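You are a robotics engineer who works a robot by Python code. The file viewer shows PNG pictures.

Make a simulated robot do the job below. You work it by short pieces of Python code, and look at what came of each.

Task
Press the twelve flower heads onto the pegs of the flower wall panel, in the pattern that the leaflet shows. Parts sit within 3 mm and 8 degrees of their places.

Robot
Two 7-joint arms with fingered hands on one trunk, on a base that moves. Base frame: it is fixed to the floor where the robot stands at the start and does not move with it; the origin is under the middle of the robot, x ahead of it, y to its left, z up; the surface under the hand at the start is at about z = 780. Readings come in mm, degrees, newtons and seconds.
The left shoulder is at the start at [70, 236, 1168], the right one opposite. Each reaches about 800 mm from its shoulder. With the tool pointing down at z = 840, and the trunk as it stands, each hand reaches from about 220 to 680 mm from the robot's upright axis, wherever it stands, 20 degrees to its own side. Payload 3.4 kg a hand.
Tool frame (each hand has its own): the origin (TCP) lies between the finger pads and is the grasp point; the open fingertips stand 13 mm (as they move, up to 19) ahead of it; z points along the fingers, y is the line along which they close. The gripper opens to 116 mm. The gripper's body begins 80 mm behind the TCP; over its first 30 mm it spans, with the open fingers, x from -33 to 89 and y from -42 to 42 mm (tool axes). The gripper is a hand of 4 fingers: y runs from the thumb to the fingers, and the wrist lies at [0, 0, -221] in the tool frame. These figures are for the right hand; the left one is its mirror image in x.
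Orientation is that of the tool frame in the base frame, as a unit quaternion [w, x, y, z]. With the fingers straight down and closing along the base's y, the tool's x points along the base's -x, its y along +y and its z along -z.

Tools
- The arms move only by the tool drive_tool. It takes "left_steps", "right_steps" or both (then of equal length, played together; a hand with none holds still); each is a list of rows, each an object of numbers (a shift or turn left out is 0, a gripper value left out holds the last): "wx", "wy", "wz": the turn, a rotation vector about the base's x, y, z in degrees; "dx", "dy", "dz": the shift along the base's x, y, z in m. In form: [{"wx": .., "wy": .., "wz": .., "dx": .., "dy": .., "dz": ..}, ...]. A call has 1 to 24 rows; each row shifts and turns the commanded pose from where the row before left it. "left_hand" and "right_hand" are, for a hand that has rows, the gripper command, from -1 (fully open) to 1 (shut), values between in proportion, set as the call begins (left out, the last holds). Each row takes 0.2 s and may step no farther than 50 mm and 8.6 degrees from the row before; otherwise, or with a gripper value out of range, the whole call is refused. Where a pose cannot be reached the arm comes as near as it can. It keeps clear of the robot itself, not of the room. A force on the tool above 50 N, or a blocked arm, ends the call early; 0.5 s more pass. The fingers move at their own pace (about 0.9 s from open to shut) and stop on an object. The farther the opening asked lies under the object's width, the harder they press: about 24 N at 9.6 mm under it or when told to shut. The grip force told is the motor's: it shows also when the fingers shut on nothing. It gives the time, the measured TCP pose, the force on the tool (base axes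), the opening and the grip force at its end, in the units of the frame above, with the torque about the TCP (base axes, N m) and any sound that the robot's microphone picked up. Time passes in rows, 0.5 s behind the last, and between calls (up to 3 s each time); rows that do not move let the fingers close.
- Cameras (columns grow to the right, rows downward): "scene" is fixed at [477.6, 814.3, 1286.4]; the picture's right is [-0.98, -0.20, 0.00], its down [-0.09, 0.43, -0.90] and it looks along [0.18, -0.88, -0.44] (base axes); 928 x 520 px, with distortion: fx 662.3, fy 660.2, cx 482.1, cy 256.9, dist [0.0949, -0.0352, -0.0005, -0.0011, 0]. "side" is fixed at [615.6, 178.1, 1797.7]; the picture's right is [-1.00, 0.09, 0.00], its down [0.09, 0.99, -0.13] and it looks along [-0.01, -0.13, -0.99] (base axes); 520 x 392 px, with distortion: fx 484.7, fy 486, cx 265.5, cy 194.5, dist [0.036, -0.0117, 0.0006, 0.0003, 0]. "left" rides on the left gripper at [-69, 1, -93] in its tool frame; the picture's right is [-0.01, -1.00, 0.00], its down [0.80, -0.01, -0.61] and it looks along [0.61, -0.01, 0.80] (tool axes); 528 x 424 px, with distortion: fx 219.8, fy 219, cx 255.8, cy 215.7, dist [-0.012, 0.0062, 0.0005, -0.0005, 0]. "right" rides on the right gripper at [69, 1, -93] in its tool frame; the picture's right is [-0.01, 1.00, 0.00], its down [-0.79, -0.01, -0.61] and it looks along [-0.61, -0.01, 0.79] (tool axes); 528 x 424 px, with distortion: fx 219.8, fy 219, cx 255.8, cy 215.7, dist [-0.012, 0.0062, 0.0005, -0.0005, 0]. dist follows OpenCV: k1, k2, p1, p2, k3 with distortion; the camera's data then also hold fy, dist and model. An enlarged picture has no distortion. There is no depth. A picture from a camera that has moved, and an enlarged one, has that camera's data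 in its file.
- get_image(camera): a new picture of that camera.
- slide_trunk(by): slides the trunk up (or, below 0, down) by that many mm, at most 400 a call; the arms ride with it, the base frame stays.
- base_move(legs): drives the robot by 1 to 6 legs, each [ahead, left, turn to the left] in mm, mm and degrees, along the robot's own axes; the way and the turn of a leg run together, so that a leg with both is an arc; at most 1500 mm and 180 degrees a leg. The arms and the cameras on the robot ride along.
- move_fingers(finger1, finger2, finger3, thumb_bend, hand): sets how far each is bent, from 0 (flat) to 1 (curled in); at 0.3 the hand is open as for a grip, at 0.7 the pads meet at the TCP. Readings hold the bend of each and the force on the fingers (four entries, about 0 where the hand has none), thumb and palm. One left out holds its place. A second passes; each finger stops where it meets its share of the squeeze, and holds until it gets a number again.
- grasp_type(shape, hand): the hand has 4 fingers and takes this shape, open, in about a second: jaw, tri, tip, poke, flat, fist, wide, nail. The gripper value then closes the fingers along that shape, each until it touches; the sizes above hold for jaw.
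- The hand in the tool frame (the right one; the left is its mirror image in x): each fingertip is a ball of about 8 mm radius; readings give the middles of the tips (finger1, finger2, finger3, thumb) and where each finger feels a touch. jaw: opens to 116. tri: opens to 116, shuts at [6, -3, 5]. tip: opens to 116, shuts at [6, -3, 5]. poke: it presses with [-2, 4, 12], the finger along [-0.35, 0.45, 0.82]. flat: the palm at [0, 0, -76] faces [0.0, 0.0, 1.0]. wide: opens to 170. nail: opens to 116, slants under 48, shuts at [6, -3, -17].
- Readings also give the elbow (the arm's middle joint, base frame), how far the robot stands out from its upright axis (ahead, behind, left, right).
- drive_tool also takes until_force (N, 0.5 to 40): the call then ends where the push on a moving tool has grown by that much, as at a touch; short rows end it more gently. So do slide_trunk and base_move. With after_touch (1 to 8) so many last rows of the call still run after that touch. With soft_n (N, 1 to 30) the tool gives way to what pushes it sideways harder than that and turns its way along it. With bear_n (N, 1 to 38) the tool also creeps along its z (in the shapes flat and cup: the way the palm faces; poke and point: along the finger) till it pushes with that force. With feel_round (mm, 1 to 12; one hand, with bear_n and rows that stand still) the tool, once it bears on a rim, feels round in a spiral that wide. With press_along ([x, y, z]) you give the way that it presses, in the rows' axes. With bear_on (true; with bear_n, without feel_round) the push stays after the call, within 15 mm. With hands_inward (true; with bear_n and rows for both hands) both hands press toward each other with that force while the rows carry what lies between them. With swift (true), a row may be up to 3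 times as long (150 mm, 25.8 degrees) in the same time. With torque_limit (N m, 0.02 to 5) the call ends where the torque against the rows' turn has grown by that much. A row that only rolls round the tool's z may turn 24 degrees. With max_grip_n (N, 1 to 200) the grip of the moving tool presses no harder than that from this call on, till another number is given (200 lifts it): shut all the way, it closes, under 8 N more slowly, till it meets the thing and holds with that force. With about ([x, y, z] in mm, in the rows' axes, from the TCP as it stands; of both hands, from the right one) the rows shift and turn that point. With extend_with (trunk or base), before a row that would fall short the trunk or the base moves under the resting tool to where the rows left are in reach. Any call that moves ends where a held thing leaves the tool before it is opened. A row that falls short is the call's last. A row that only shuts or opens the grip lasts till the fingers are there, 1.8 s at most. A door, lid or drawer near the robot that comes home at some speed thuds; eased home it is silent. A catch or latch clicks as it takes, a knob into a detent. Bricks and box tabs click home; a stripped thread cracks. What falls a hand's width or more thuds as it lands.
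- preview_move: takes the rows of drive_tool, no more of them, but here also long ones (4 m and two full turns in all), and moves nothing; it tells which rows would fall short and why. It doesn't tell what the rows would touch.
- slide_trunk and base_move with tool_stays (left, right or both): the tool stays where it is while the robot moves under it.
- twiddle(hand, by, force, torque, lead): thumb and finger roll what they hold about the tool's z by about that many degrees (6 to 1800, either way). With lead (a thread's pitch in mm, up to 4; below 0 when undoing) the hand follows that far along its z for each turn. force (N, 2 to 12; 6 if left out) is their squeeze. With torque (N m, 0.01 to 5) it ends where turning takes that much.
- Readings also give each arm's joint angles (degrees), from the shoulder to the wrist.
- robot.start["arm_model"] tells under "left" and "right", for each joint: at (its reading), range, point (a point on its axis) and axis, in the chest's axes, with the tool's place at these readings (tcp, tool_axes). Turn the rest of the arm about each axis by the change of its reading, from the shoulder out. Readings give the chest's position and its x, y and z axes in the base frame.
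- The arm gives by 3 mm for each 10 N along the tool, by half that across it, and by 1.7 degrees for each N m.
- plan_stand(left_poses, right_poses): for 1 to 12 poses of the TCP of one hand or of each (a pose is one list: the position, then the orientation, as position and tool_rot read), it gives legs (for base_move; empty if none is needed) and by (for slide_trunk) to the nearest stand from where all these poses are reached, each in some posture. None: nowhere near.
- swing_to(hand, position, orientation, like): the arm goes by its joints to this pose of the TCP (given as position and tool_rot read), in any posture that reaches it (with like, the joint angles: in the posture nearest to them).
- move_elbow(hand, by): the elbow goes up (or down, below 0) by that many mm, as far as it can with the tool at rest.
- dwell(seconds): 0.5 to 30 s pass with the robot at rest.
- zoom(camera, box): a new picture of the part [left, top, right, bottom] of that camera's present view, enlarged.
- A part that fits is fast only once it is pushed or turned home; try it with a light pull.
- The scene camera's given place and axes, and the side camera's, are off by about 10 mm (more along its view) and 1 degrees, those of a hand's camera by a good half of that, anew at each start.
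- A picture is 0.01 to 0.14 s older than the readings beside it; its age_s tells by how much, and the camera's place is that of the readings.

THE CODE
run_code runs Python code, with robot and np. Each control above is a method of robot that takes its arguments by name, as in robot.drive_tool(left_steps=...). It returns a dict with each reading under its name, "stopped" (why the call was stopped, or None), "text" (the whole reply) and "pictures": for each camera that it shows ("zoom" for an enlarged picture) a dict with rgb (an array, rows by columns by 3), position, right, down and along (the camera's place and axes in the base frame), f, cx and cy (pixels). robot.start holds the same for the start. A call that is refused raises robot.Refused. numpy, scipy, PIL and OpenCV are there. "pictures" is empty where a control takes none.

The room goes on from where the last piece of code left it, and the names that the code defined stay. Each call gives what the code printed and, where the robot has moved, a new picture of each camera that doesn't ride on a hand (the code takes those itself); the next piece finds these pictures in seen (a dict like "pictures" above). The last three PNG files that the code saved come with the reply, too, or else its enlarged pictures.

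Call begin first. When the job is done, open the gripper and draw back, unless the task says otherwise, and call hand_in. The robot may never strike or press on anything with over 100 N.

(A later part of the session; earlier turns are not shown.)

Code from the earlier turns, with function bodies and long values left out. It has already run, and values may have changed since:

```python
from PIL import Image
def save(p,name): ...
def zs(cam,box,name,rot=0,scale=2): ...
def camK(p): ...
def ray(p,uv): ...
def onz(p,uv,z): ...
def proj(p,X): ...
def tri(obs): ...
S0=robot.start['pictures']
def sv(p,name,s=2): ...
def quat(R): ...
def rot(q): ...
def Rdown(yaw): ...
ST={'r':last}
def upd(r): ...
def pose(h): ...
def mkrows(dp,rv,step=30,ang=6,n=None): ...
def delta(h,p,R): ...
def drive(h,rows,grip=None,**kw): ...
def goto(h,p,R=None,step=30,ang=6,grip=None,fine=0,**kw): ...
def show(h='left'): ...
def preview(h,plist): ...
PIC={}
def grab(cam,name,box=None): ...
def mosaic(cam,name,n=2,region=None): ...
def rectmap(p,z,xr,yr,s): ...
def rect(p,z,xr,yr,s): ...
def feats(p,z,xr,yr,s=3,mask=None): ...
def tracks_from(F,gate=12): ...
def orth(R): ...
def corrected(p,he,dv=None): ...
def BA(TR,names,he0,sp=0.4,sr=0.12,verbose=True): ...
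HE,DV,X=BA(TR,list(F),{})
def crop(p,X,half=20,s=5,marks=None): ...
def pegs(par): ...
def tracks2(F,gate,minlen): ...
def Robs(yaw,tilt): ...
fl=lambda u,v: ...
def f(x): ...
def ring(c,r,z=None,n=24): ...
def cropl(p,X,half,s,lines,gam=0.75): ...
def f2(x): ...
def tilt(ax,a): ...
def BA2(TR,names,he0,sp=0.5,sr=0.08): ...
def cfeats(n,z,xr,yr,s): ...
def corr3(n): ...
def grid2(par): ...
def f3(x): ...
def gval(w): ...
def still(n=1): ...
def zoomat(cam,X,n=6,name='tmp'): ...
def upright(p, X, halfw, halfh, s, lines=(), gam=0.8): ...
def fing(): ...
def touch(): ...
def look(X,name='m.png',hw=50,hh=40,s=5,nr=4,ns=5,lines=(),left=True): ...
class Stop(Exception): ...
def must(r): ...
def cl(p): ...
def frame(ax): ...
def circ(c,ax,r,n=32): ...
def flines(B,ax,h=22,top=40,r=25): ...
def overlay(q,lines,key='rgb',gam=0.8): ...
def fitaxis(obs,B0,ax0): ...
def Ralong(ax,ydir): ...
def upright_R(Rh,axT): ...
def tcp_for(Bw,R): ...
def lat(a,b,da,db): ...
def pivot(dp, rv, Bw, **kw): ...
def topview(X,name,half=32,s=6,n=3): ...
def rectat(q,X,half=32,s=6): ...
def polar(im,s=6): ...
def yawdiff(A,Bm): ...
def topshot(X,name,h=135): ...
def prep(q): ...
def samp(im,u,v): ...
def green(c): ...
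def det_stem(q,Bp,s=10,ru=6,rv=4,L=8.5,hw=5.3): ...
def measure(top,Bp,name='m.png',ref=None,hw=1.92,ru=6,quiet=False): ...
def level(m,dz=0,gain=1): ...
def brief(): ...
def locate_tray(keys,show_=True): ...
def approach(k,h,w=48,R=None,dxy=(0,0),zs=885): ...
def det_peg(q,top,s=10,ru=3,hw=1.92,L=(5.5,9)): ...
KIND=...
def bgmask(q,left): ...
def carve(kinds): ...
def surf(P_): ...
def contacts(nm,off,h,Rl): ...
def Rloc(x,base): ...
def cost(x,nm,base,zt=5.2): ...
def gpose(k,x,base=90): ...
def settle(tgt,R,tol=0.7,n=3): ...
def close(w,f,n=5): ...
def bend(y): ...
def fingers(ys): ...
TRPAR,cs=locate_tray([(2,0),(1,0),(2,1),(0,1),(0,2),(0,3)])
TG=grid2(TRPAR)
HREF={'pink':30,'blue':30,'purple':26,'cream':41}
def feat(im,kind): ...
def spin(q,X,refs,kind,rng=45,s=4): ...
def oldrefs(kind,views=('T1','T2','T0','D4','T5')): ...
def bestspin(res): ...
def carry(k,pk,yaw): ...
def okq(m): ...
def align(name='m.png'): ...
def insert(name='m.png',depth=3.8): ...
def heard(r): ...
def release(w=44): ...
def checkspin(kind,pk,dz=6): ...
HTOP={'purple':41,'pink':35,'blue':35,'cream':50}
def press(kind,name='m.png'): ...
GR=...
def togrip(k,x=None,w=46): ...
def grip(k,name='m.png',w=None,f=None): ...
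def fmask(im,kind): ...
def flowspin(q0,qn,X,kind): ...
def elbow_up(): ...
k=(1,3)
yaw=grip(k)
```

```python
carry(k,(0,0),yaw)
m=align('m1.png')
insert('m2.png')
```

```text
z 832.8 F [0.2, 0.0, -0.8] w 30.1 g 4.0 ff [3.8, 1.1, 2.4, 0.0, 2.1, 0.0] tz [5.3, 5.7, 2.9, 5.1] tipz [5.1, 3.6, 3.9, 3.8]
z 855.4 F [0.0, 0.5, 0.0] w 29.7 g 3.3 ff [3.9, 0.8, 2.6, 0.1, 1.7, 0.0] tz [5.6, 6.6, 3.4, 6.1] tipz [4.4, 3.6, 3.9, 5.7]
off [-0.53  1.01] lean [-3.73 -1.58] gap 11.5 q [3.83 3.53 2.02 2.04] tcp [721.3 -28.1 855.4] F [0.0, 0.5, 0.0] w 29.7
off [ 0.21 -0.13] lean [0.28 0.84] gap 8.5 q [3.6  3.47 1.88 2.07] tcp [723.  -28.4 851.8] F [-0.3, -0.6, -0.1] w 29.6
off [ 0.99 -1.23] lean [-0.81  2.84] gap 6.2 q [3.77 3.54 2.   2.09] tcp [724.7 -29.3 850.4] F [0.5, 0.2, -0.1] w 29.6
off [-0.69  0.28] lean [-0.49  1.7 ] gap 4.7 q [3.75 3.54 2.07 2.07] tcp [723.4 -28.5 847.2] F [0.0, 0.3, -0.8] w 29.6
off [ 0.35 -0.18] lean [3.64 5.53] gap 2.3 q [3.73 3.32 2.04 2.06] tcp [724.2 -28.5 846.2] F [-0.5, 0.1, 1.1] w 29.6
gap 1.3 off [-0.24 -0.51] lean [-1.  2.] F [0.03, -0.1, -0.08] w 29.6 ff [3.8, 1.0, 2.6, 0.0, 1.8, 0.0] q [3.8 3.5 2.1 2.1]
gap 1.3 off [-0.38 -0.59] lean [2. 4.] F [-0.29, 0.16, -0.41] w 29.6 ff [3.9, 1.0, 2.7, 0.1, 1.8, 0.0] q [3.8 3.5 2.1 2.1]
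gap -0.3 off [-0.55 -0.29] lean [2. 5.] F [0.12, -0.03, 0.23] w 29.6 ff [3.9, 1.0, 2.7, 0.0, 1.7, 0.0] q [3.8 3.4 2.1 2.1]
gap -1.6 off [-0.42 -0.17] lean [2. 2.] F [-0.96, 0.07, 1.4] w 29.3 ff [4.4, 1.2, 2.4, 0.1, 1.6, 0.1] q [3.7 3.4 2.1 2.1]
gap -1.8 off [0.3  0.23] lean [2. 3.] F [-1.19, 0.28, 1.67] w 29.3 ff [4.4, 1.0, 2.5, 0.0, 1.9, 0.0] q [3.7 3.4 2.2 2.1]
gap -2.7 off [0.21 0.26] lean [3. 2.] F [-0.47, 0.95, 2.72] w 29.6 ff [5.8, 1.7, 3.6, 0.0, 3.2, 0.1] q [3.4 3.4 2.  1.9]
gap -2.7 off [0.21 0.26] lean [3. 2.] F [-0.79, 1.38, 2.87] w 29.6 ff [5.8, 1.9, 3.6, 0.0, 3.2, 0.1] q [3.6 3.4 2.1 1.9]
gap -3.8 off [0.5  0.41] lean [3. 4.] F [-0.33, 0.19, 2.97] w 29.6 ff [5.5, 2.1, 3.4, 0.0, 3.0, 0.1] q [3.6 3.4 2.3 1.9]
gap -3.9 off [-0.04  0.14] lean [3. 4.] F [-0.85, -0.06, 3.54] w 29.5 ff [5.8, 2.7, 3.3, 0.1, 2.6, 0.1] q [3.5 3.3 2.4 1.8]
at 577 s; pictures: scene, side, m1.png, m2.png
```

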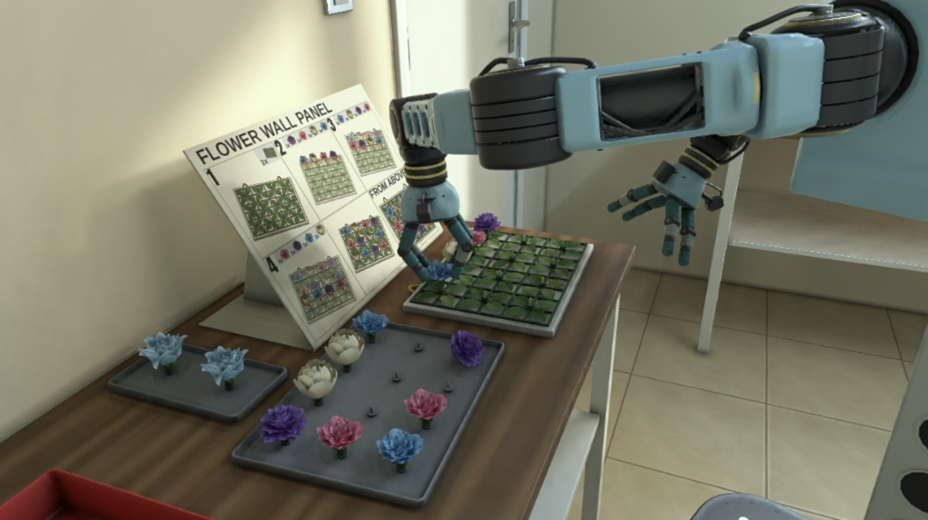

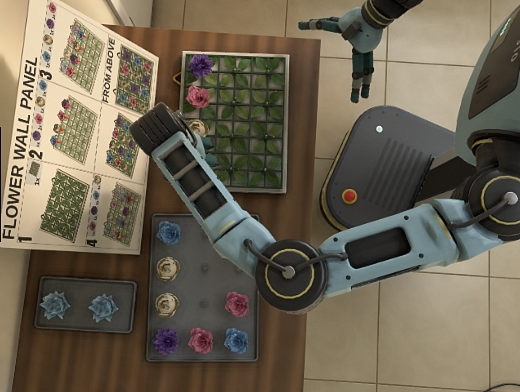

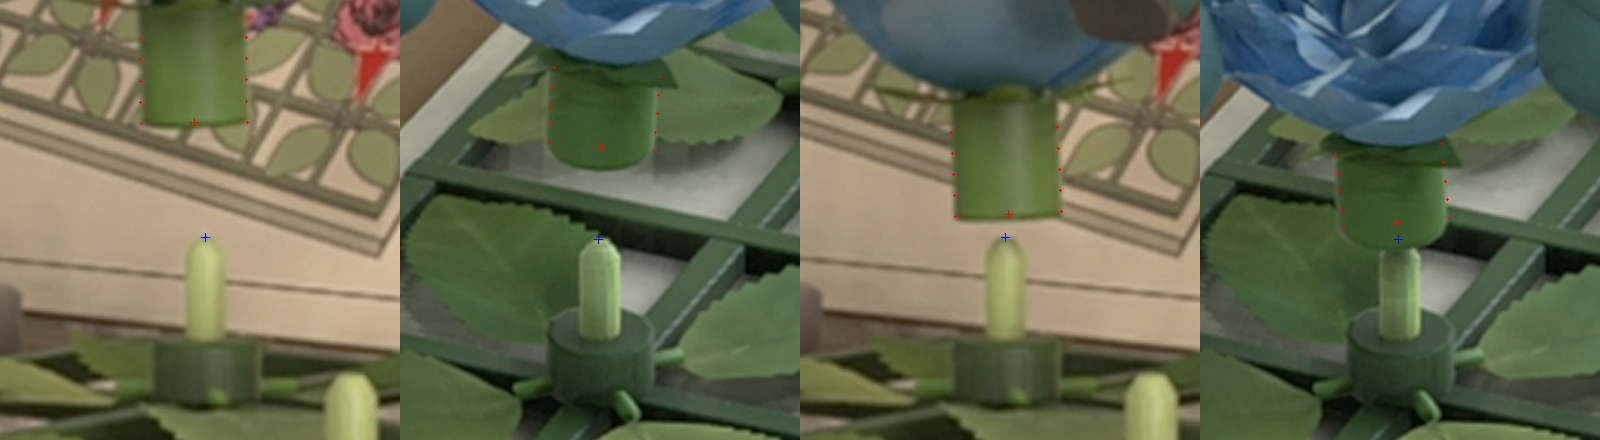

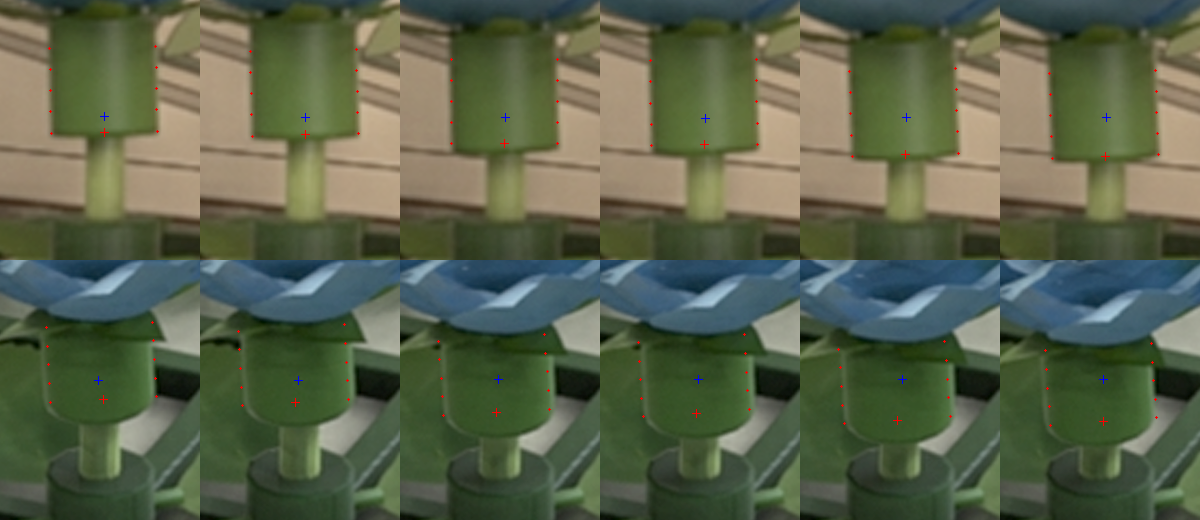

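```python
release()
e=checkspin('blue',(0,0))
if abs(e)<5: press('blue')
cs0=corrected(dict(S0['scene'],cam='scene'),HE['scene'])
bl=onz(cs0,(314,350),782);br=onz(cs0,(443,230),782);print(bl,br)
n_=np.array([-(br-bl)[1],(br-bl)[0],0]);n_/=np.linalg.norm(n_)
cc,v=ray(cs0,(183,152));e_=(br-bl)/np.linalg.norm(br-bl);t=((bl-cc)@e_)/(v@e_);tl=cc+t*v;print('top left',tl,(tl-bl)@n_,tl[2]-bl[2],TG[(0,3)])
```

```text
spin error -1.6 0.6
STOPPED stopped in row 8 (left hand): the force on the tool changed by as much as was asked; the commanded pose now lies on the row's line, as far along as the tool got
z 860.5 F [-0.3, 1.1, 0.1] w 0.0 g 0.1 ff [0.0, 0.0, 0.0, 0.0, 0.2, 0.0] tz [] tipz [-21.2, -21.7, -21.8, 5.8]
None
z 858.6 [-0.26, 0.3, 3.37] [] | z 857.0 [-0.35, 0.81, 5.06] [] | z 856.8 [-0.53, 0.34, 7.16] [] | z 854.9 [-0.79, 0.3, 7.58] ['heard: snap'] | z 853.9 [-0.73, 0.13, 7.14] [] | z 853.4 [-1.3, 0.27, 8.6] [] | z 852.9 [-1.99, 0.24, 11.53] [] | 
[857.08 134.44 782.  ] [ 788.11 -283.39  782.  ]
top left [1006.3   109.81 1041.99] 151.24121650460157 259.9878628008428 [785.92 102.13 787.01]
at 602 s; pictures: scene, side, m.png
```

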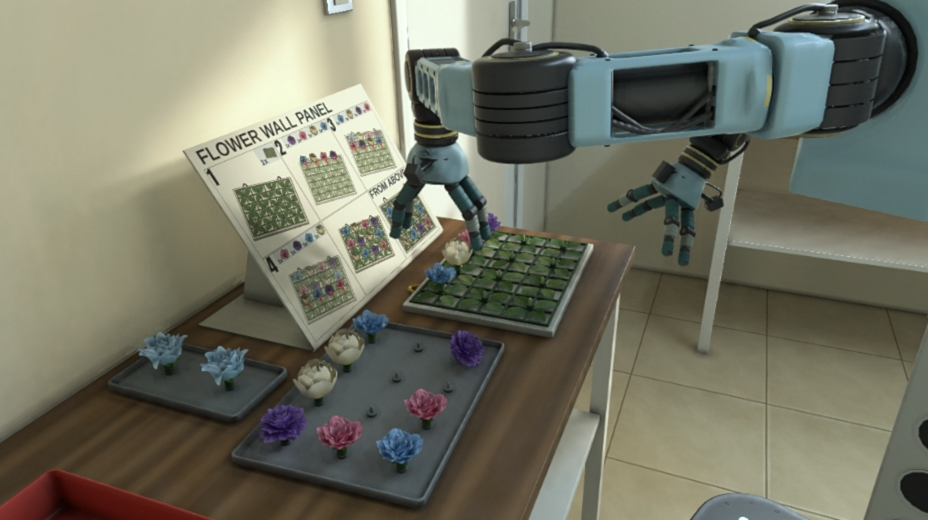

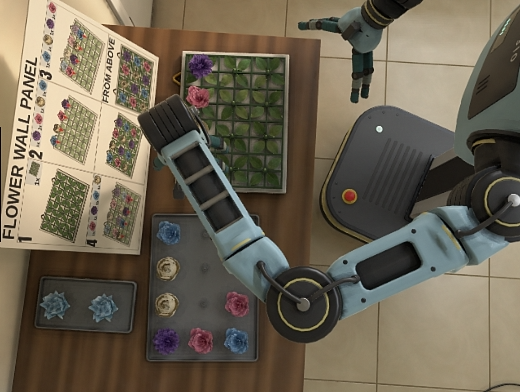

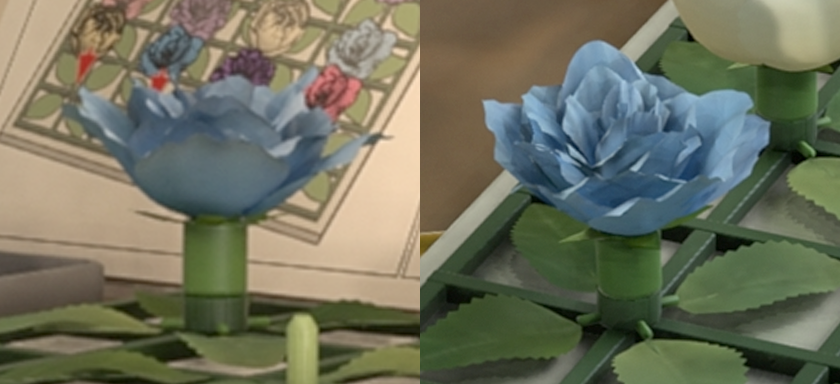

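```python
k=(0,3);togrip(k);yaw=grip(k)
def gripok():
    r=ST['r'];ff=[r['left_finger forces'][i] for i in(0,1,2,4)];t=r.get('left_touch')
    if min(ff)<0.6 or sum(ff)<7.5: raise Stop('weak grip')
    dz=np.array([a[2]-b[2] for a,b in zip(t,r['left_fingertips'])]);md=float(dz@ff/sum(ff));print('dz',dz,'mean %.1f'%md)
    if not -1.6<md<2.2: raise Stop('grip height')
gripok()
carry(k,(1,3),yaw)
m=align('m1.png')
```

```text
err [-0.18  0.15  0.59]
z 820.5 F [-0.04, 0.17, 0.28] w 33.0 g 2.0 ff [2.2, 0.2, 1.5, 0.0, 0.7, 0.0] tz [5.5, None, 3.2, 5.1] tipz [4.9, 3.8, 3.6, 4.5]
z 820.6 F [0.01, -0.15, 0.1] w 31.7 g 5.4 ff [4.8, 1.1, 3.4, 0.0, 2.2, 0.0] tz [5.9, 5.6, 1.1, 5.2] tipz [4.9, 3.5, 4.0, 4.1]
[[-19.4, 23.4, 4.9], [18.8, 18.7, 3.5], [19.0, -22.9, 4.0], [-18.6, -21.8, 4.1]]
yaw -17.8059977953364 vs tray -11.583291001899278 0.68
dz [ 1.   2.1 -2.9  1.1] mean -0.0
z 834.4 F [0.1, 0.3, 0.3] w 31.3 g 5.2 ff [4.8, 1.4, 3.7, 0.0, 2.0, 0.0] tz [5.9, 5.8, 1.8, 5.2] tipz [4.9, 2.4, 4.2, 4.1]
z 854.8 F [-0.3, 0.8, 0.4] w 29.7 g 4.7 ff [4.0, 1.4, 2.8, 0.0, 2.3, 0.0] tz [6.4, 5.9, 1.2, 4.9] tipz [3.8, 3.6, 4.2, 4.1]
off [0.82 0.09] lean [-1.59  3.79] gap 11.1 q [4.1  4.   2.74 2.01] tcp [ 624.3 -227.8  854.8] F [-0.3, 0.8, 0.4] w 29.7
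off [-0.98 -0.32] lean [-3.1  -0.39] gap 8.4 q [4.09 4.13 2.78 1.99] tcp [ 624.6 -228.   851.6] F [0.1, 1.0, -0.1] w 29.6
off [ 0.33 -0.7 ] lean [-3.86  1.22] gap 5.3 q [4.13 4.12 2.86 1.99] tcp [ 625.7 -230.   848.2] F [-0.3, -0.4, 0.4] w 29.6
off [ 0.43 -0.27] lean [-2.87 -2.07] gap 4.1 q [4.13 4.12 2.8  2.  ] tcp [ 625.5 -230.   847. ] F [-0.2, 0.4, 1.2] w 29.6
off [ 0.29 -0.98] lean [-2.74  0.79] gap 2.1 q [4.06 3.99 2.74 1.97] tcp [ 627.  -230.5  845.4] F [-0.7, -0.2, 0.6] w 29.6
off [-0.56  0.44] lean [-4.3   0.59] gap 1.7 q [4.09 4.02 2.77 1.99] tcp [ 623.8 -228.   844.8] F [-0.2, -1.2, -0.4] w 29.6
at 631 s; pictures: scene, side, m.png, m1.png
```

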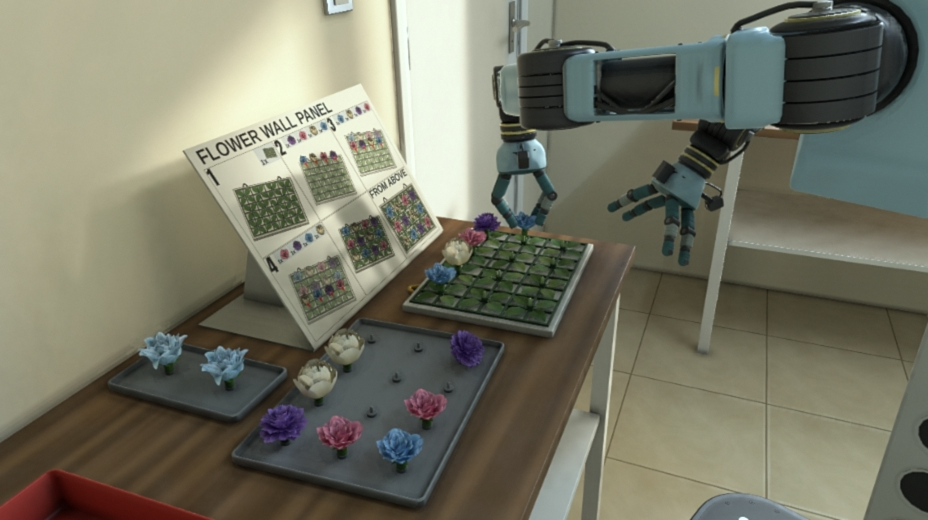

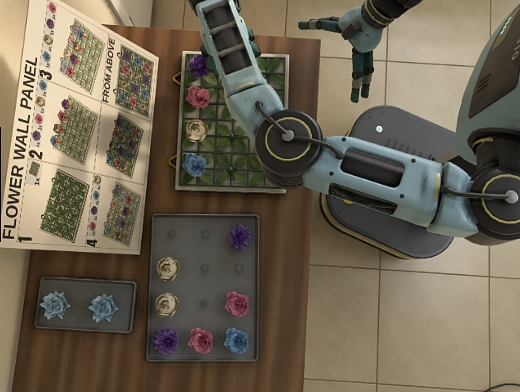

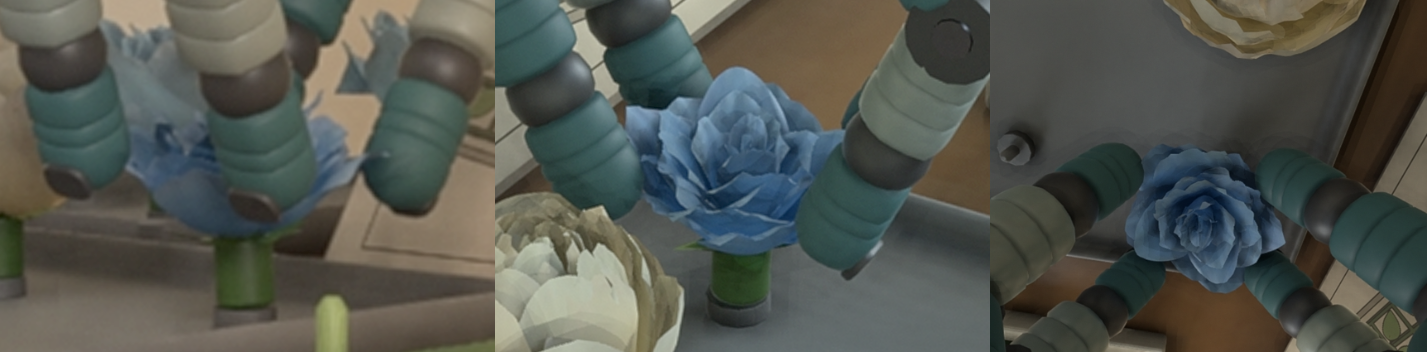

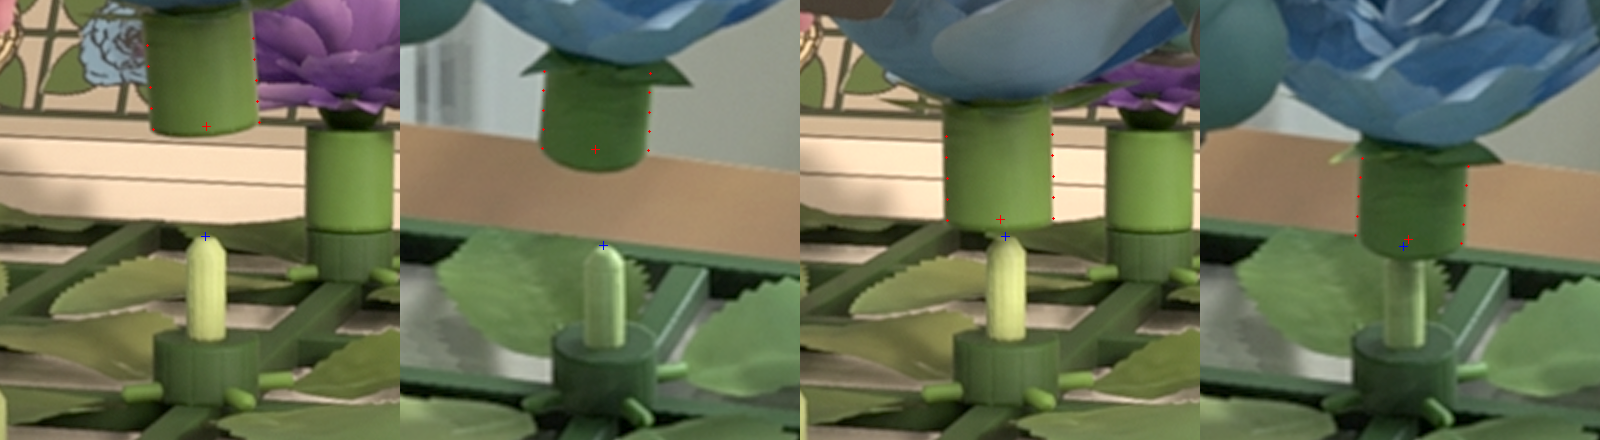

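```python
insert('m2.png')
release()
e=checkspin('blue',(1,3))
elbow_up()
if abs(e)<5: press('blue')
```

```text
gap 1.3 off [-0.38  0.77] lean [-3.  0.] F [0.12, -0.22, 0.36] w 29.6 ff [3.9, 1.3, 2.7, 0.1, 2.3, 0.0] q [4.1 4.  2.7 2. ]
gap -0.7 off [ 1.61 -0.72] lean [-6.  2.] F [-0.35, 0.09, -0.21] w 29.6 ff [3.5, 1.4, 2.0, 0.1, 2.7, 0.1] q [4.  3.9 2.8 1.9]
gap -1.4 off [ 0.24 -0.26] lean [-3.  4.] F [-0.68, 0.05, 1.09] w 29.7 ff [4.3, 1.8, 1.9, 0.0, 2.6, 0.0] q [3.9 3.9 2.8 1.9]
gap -1.6 off [ 0.41 -0.32] lean [-5.  5.] F [-1.25, 0.21, 1.43] w 29.7 ff [4.5, 1.9, 1.8, 0.0, 2.6, 0.0] q [3.9 3.8 2.9 1.9]
gap -3.0 off [ 0.18 -0.43] lean [-3.  5.] F [-1.0, 0.08, 1.95] w 29.7 ff [4.0, 1.6, 1.6, 0.0, 3.2, 0.1] q [3.9 3.8 2.8 1.9]
gap -3.3 off [ 0.25 -0.31] lean [-4.  4.] F [-0.94, 0.36, 2.42] w 29.7 ff [4.6, 1.9, 1.7, 0.1, 3.1, 0.0] q [3.9 3.8 2.8 1.9]
gap -4.6 off [ 0.11 -0.25] lean [-2.  1.] F [-1.13, 0.17, 2.85] w 29.7 ff [4.9, 1.9, 1.6, 0.0, 3.2, 0.0] q [3.9 3.8 2.8 1.8]
spin error -3.6 0.6
STOPPED stopped in row 9 (left hand): the force on the tool changed by as much as was asked; the commanded pose now lies on the row's line, as far along as the tool got
z 859.8 F [0.2, 0.3, 0.3] w 0.0 g 0.1 ff [0.0, 0.0, 0.1, 0.0, 0.1, 0.1] tz [] tipz [-20.7, -20.8, -20.4, 5.6]
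None
z 859.3 [0.58, 0.43, 2.8] [] | z 858.3 [0.06, 1.03, 6.23] [] | z 857.1 [0.6, 0.99, 8.03] [] | z 854.2 [0.69, 0.18, 6.17] ['heard: snap'] | z 854.5 [1.22, 1.29, 8.99] [] | z 854.2 [2.03, 1.82, 13.23] [] |
at 658 s; pictures: scene, side, m2.png, m.png
```

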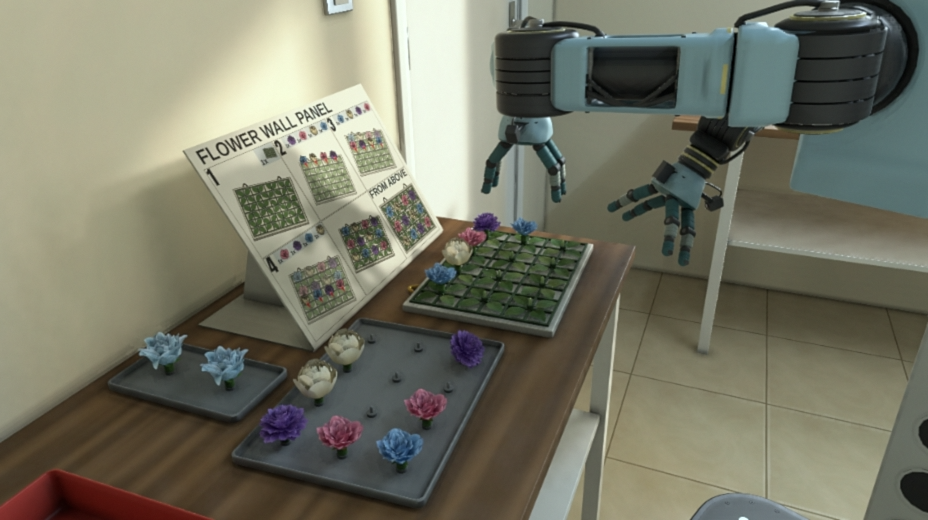

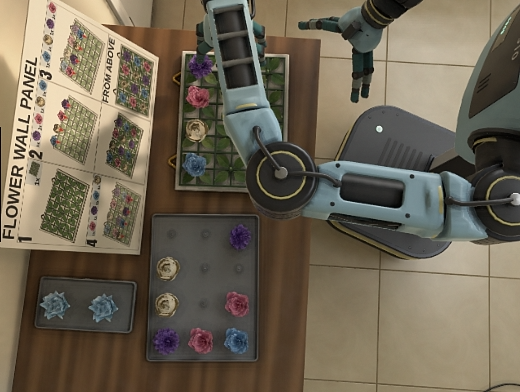

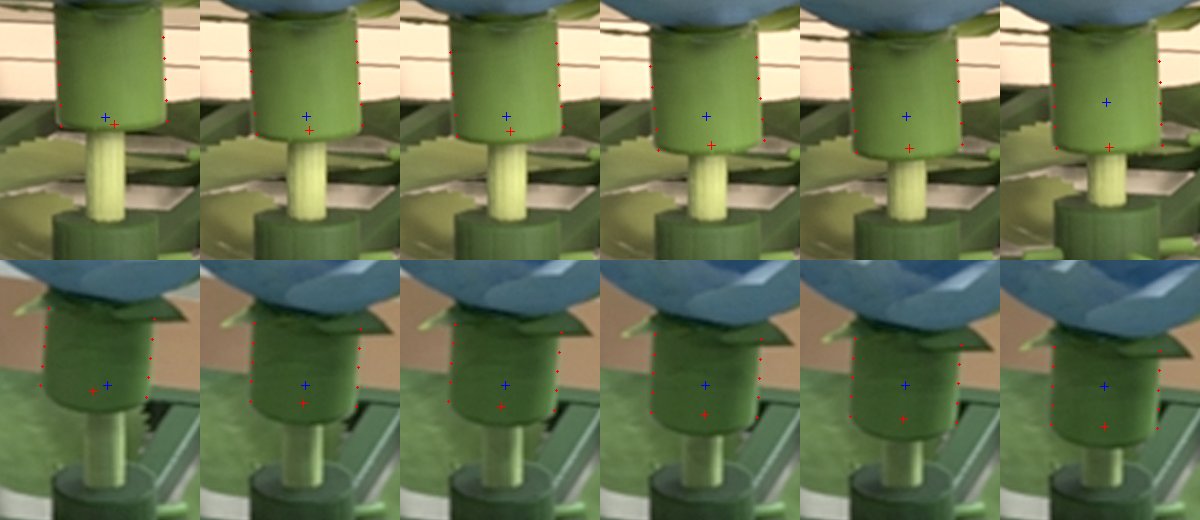

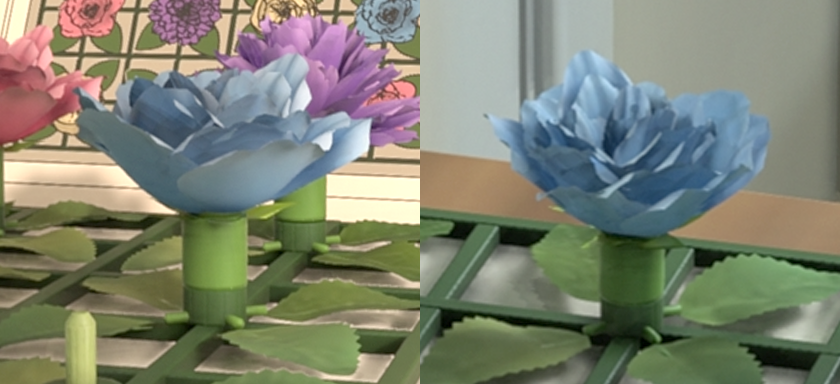

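```python
def grip(k,name='m.png',w=None,f=None,pre=True):
    kind=KIND[k];c=TG[k];w=GR[kind][1] if w is None else w;f=GR[kind][2] if f is None else f
    ref0=cl(grab('left','lpre',[132,80,396,292]))
    close(w,2);close(w,f,4);brief()
    a,b,im=look(c+[0,0,26],name,hw=45,hh=32,s=4,nr=5,ns=5)
    X=c+[0,0,HREF[kind]]
    y,sc=bestspin(spin(cl(PIC['ltmp']),X+[0,0,1],oldrefs(kind),kind))
    y2,sc2=spin(cl(PIC['ltmp']),X+[0,0,1],[(ref0,X,TRPAR[3])],kind)[0]
    print('yaw old refs',y,sc,'pre-grip ref',y2,sc2,'tray',TRPAR[3])
    return y2 if (pre and sc2>0.4) else y
k=(0,2);togrip(k);yaw=grip(k)
gripok()
assert abs(yaw-TRPAR[3])<10
carry(k,(1,2),yaw)
m=align('m1.png')
```

```text
err [-0.23 -0.86  0.69]
z 830.7 F [0.04, -0.34, 0.19] w 29.6 g 5.2 ff [2.9, 4.7, 1.4, 0.1, 6.0, 0.1] tz [4.3, 3.7, 1.5, 4.6] tipz [4.4, 4.1, 3.1, 4.7]
yaw old refs -0.8059977953363999 0.29 pre-grip ref -5.222706793437121 0.74 tray -6.222706793437121
dz [-0.1 -0.4 -1.6 -0.1] mean -0.3
z 842.5 F [0.4, 0.4, 0.0] w 29.6 g 5.6 ff [2.9, 4.8, 1.4, 0.1, 6.1, 0.0] tz [3.5, 4.2, 1.2, 5.3] tipz [4.4, 4.1, 3.1, 4.7]
z 862.7 F [0.1, 0.3, 0.3] w 29.9 g 5.3 ff [3.5, 5.8, 1.8, 0.0, 7.4, 0.1] tz [4.4, 4.3, 2.7, 4.8] tipz [4.4, 5.0, 3.4, 5.4]
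off [-0.61 -0.47] lean [3.46 1.19] gap 9.6 q [4.15 3.29 2.14 1.76] tcp [ 633.2 -158.1  862.7] F [0.1, 0.3, 0.3] w 29.9
off [ 0.64 -0.81] lean [0.49 0.17] gap 6.6 q [4.14 3.48 2.22 1.78] tcp [ 636.1 -158.   859.8] F [0.3, 0.2, -0.7] w 29.9
off [1.3  0.46] lean [-0.99 -0.34] gap 5.2 q [4.15 3.48 2.25 1.82] tcp [ 636.4 -158.2  859.6] F [-0.3, 0.6, 0.2] w 29.9
off [-0.27  0.05] lean [ 0.09 -0.57] gap 2.5 q [3.95 3.72 2.21 1.78] tcp [ 633.4 -156.7  856.3] F [0.7, -0.3, 0.1] w 29.9
at 686 s; pictures: scene, side, m.png, m1.png
```

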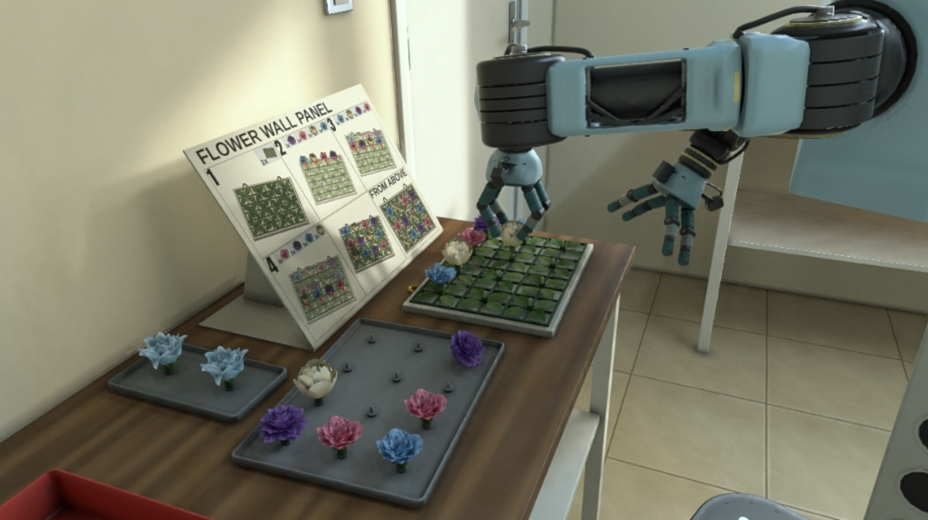

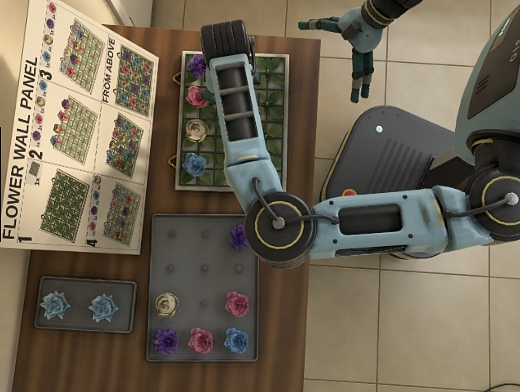

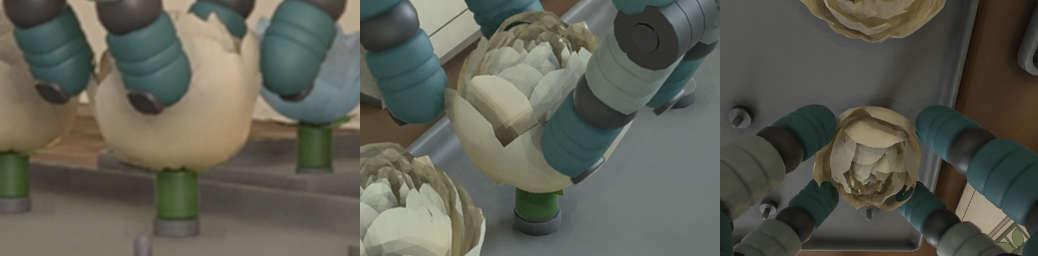

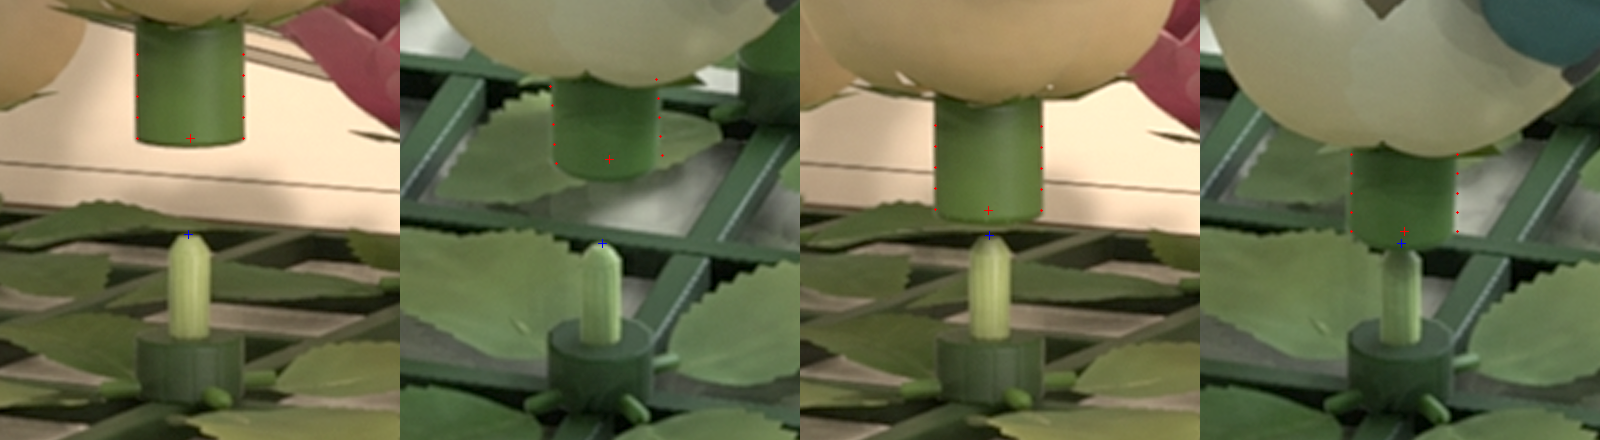

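```python
insert('m2.png')
release()
e=checkspin('cream',(1,2))
elbow_up()
if abs(e)<5: press('cream')
```

```text
gap 0.6 off [0.76 0.22] lean [-2.  1.] F [0.2, 0.25, 0.11] w 29.9 ff [3.3, 6.0, 1.5, 0.0, 7.0, 0.0] q [4.  3.8 2.2 1.8]
gap -0.1 off [-0.41  0.41] lean [-4. -0.] F [-0.14, 0.28, -0.13] w 29.9 ff [3.2, 5.9, 1.5, 0.0, 6.9, 0.0] q [3.9 3.8 2.2 1.7]
gap -1.2 off [-0.03 -0.14] lean [-1. -1.] F [-0.56, -0.25, 0.06] w 29.6 ff [3.8, 6.1, 1.9, 0.1, 7.0, 0.0] q [3.8 3.8 2.2 1.8]
gap -1.0 off [ 0.02 -0.43] lean [-2.  3.] F [-0.09, -0.16, 0.42] w 30.2 ff [3.9, 5.8, 1.8, 0.0, 7.2, 0.0] q [3.8 3.8 2.2 1.7]
gap -1.2 off [ 0.09 -0.4 ] lean [-2.  3.] F [-0.67, -0.36, 0.95] w 30.1 ff [3.5, 6.3, 1.4, 0.0, 6.8, 0.0] q [3.8 3.8 2.2 1.7]
gap -2.1 off [-0.21 -0.42] lean [-2.  2.] F [0.28, -0.55, 1.61] w 30.5 ff [3.8, 6.1, 1.7, 0.0, 7.1, 0.0] q [3.8 3.7 2.1 1.8]
gap -2.8 off [ 0.14 -0.25] lean [-6.  0.] F [0.17, 0.31, 2.81] w 30.6 ff [4.0, 5.9, 1.7, 0.1, 7.7, 0.0] q [3.7 3.7 2.1 1.8]
gap -3.7 off [ 0.06 -0.25] lean [-4. -0.] F [0.7, 0.72, 2.57] w 30.0 ff [4.0, 5.8, 1.6, 0.0, 7.7, 0.0] q [3.7 3.7 2.  1.7]
gap -4.5 off [ 0.01 -0.34] lean [-3.  0.] F [-0.5, 0.8, 4.29] w 30.8 ff [4.2, 6.2, 1.4, 0.0, 8.0, 0.0] q [3.8 3.6 2.1 1.3]
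spin error 1.4 0.38
STOPPED stopped in row 10 (left hand): the force on the tool changed by as much as was asked; the commanded pose now lies on the row's line, as far along as the tool got
z 872.2 F [0.4, -0.6, -0.1] w 0.0 g 0.1 ff [0.1, 0.1, 0.0, 0.1, 0.0, 0.1] tz [] tipz [-20.7, -20.6, -21.0, 5.4]
None
z 872.1 [-0.12, 0.15, 1.99] [] | z 872.1 [-0.34, 0.51, 6.07] [] | z 869.7 [0.4, 0.69, 7.13] [] | z 869.3 [0.49, 0.57, 8.42] [] | z 865.4 [1.44, 1.1, 8.7] ['heard: snap'] | z 866.2 [2.05, 0.87, 8.63] [] | z 866.8 [1.44, 1.13, 11.55] [] |
at 721 s; pictures: scene, side, m2.png, m.png
```

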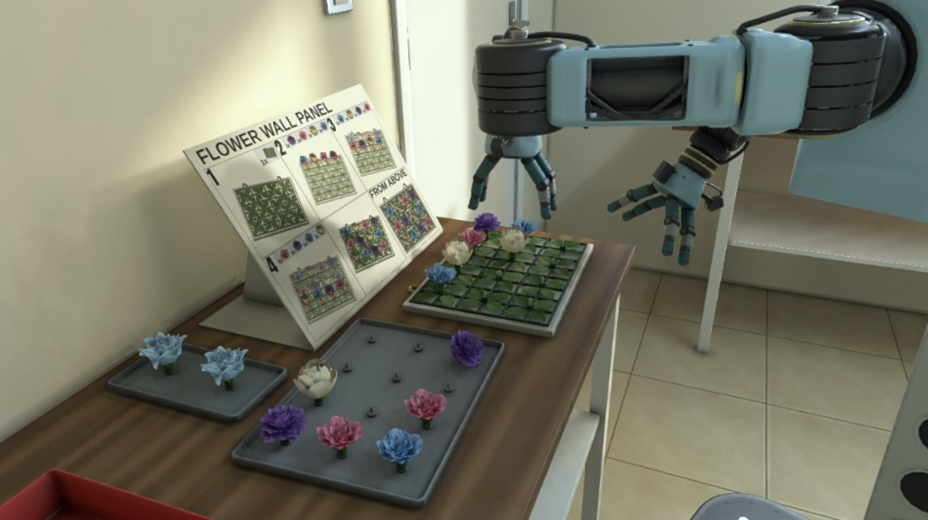

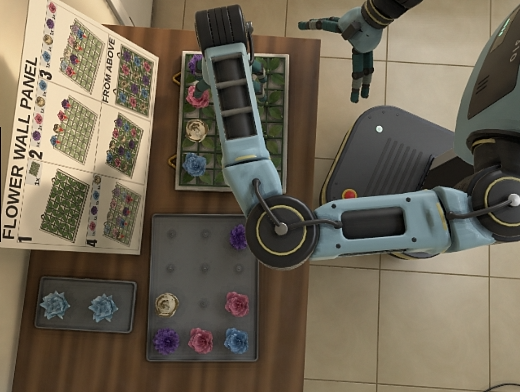

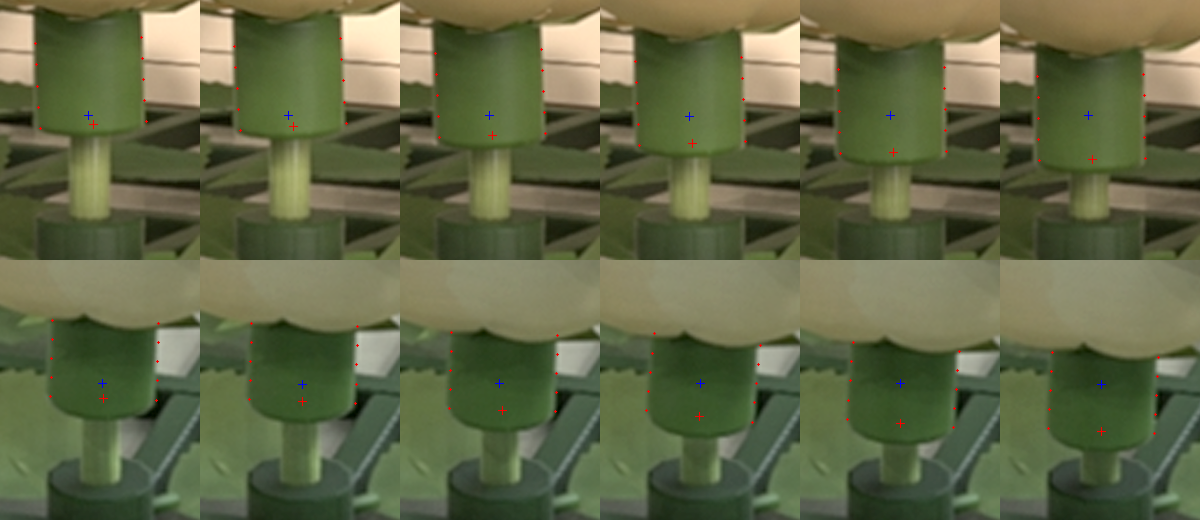

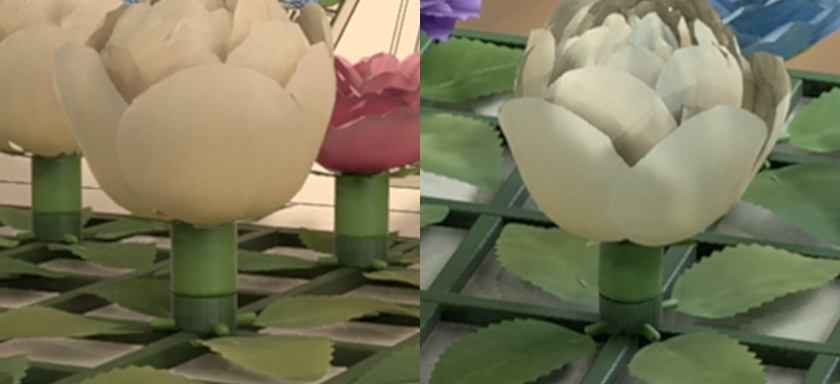

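```python
B=np.array([661.3,118.5,789.9]);ax=np.array([-0.66,0.21,0.72]);ax/=np.linalg.norm(ax)
must(goto('left',(660,60,900),Rdown(10),ang=8,grip=gval(80)))
must(goto('left',(690,90,885),Rdown(-35),ang=8));upd(robot.dwell(seconds=0.5))
L=flines(B,ax,h=21);C=B+ax*21
q2=upright(zoomat('left',C,4,'X3'),C,35,32,6,L)
a,b,im=look(C,None,hw=35,hh=32,s=6,nr=5,ns=5,lines=L,left=False)
Image.fromarray(np.hstack([q2['view'],im])).save('m.png')
r=upd(robot.slide_trunk(by=90,tool_stays='both'));print(r['stopped']);show();show('right')
yd=np.cross(ax,[0,0,1.]);yd/=np.linalg.norm(yd);RG=Ralong(ax,yd)
G=B+ax*26.5+RG.apply([-2,0,0])
print(preview('left',[((660,120,900),Rdown(-10)),(G+ax*35+[0,0,25],RG),(G+ax*25,RG),(G,RG)]))
```

```text
None
left p [690.   88.5 881.9] rv [  0.12   0.   -34.91] F [-0.6, 0.2, -0.3] w 79.6 g 0.1 j [77.6, 75.2, -101.9, 100.7, -98.3, 67.2, -66.9] el [512.0, 310.3, 1226.8]
right p [ 428.5 -211.7  828.4] rv [  9.05 -34.34  27.52] F [-0.2, 0.7, 0.3] w 166.2 g 0.0 j [49.0, 41.3, -97.6, 117.6, -154.9, 45.3, 125.9] el [127.6, -493.9, 1103.3]
every row is in reach
left fingertips at the last pose, as now bent (base frame): [[675.0, 164.0, 821.0], [649.0, 173.0, 795.0], [620.0, 81.0, 794.0], [645.0, 73.0, 820.0]]
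at 729 s; pictures: scene, side, m.png
```

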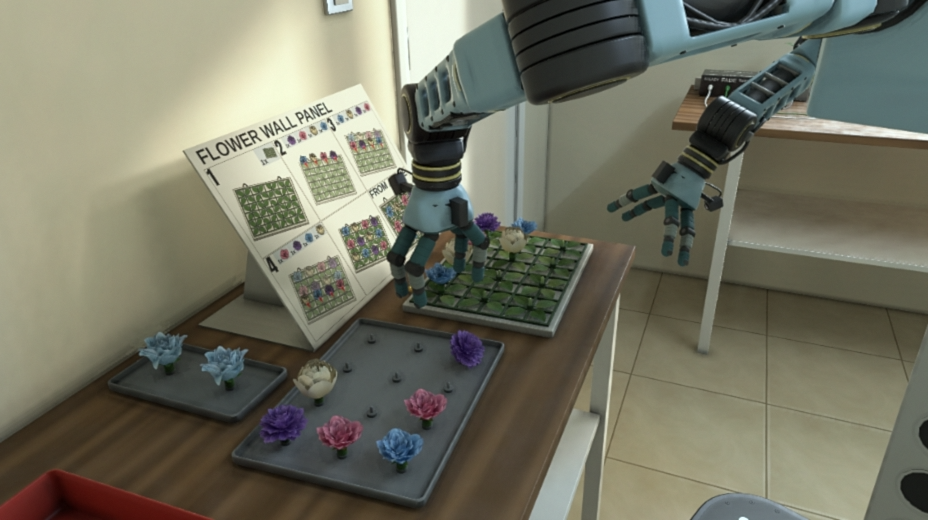

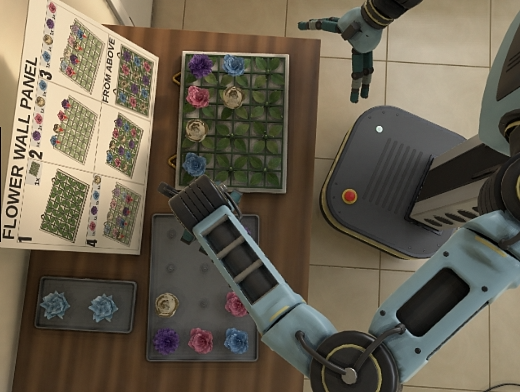

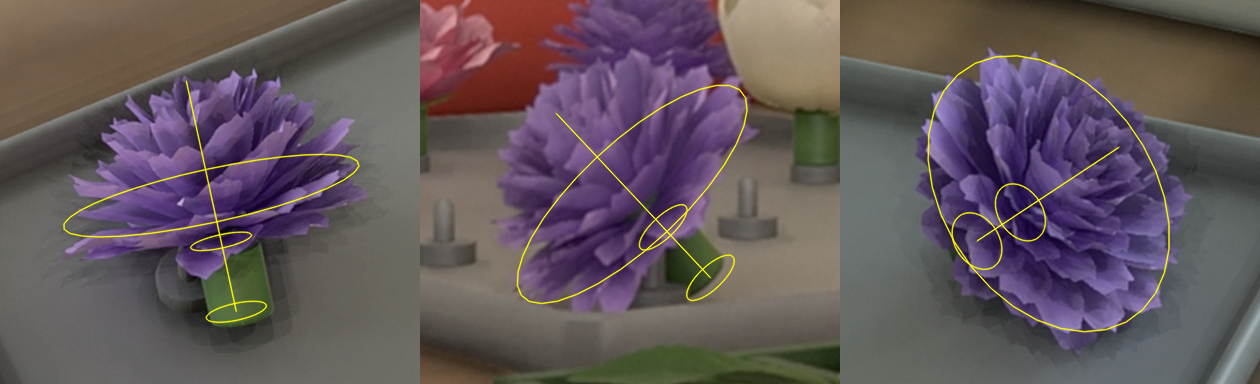

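```python
B=B+[0,1,0];G=B+ax*26+RG.apply([-2,0,0])
must(goto('left',(655,120,895),Rdown(-15),grip=gval(50)))
must(goto('left',G+ax*35+[0,0,25],RG,ang=5))
must(goto('left',G+ax*22,RG,step=8,fine=1));show()
must(goto('left',G+ax*3,RG,step=3,until_force=2.5));show()
settle(G,RG);touch()
a,b,im=look(B+ax*22,'m1.png',hw=50,hh=42,s=4.5,nr=4,ns=5)
lt=cl(PIC['ltmp']);p0,Rh=pose('left')
Image.fromarray(cropl(lt,B+ax*20,130,2,flines(p0+Rh.apply([0,0,26]),Rh.apply([0,0,-1]),h=21))).save('m.png')
```

```text
left p [631.4 129.8 826.4] rv [ -6.72 -43.89 -16.87] F [-0.1, 0.3, -0.6] w 50.2 g 0.1 j [-43.6, 14.7, 19.3, 123.3, -161.8, 39.7, -82.1] el [203.4, 283.0, 1045.9]
left p [644.  124.3 812.6] rv [ -6.96 -43.27 -16.74] F [-0.9, 0.8, 0.9] w 50.2 g 0.2 j [-39.9, 15.4, 17.8, 119.1, -162.2, 39.7, -82.1] el [215.7, 281.8, 1034.6]
err [-0.8   0.17  1.48]
z 811.5 w 50.2 ff [0.1, 0.1, 0.0, 0.1, 0.0, 0.0] F None 
  tips [[-18.4, 32.9, 5.4], [18.9, 33.7, 5.2], [19.7, -32.9, 4.6], [-17.9, -33.8, 5.1]] 
  touch None
at 741 s; pictures: scene, side, m1.png, m.png
```

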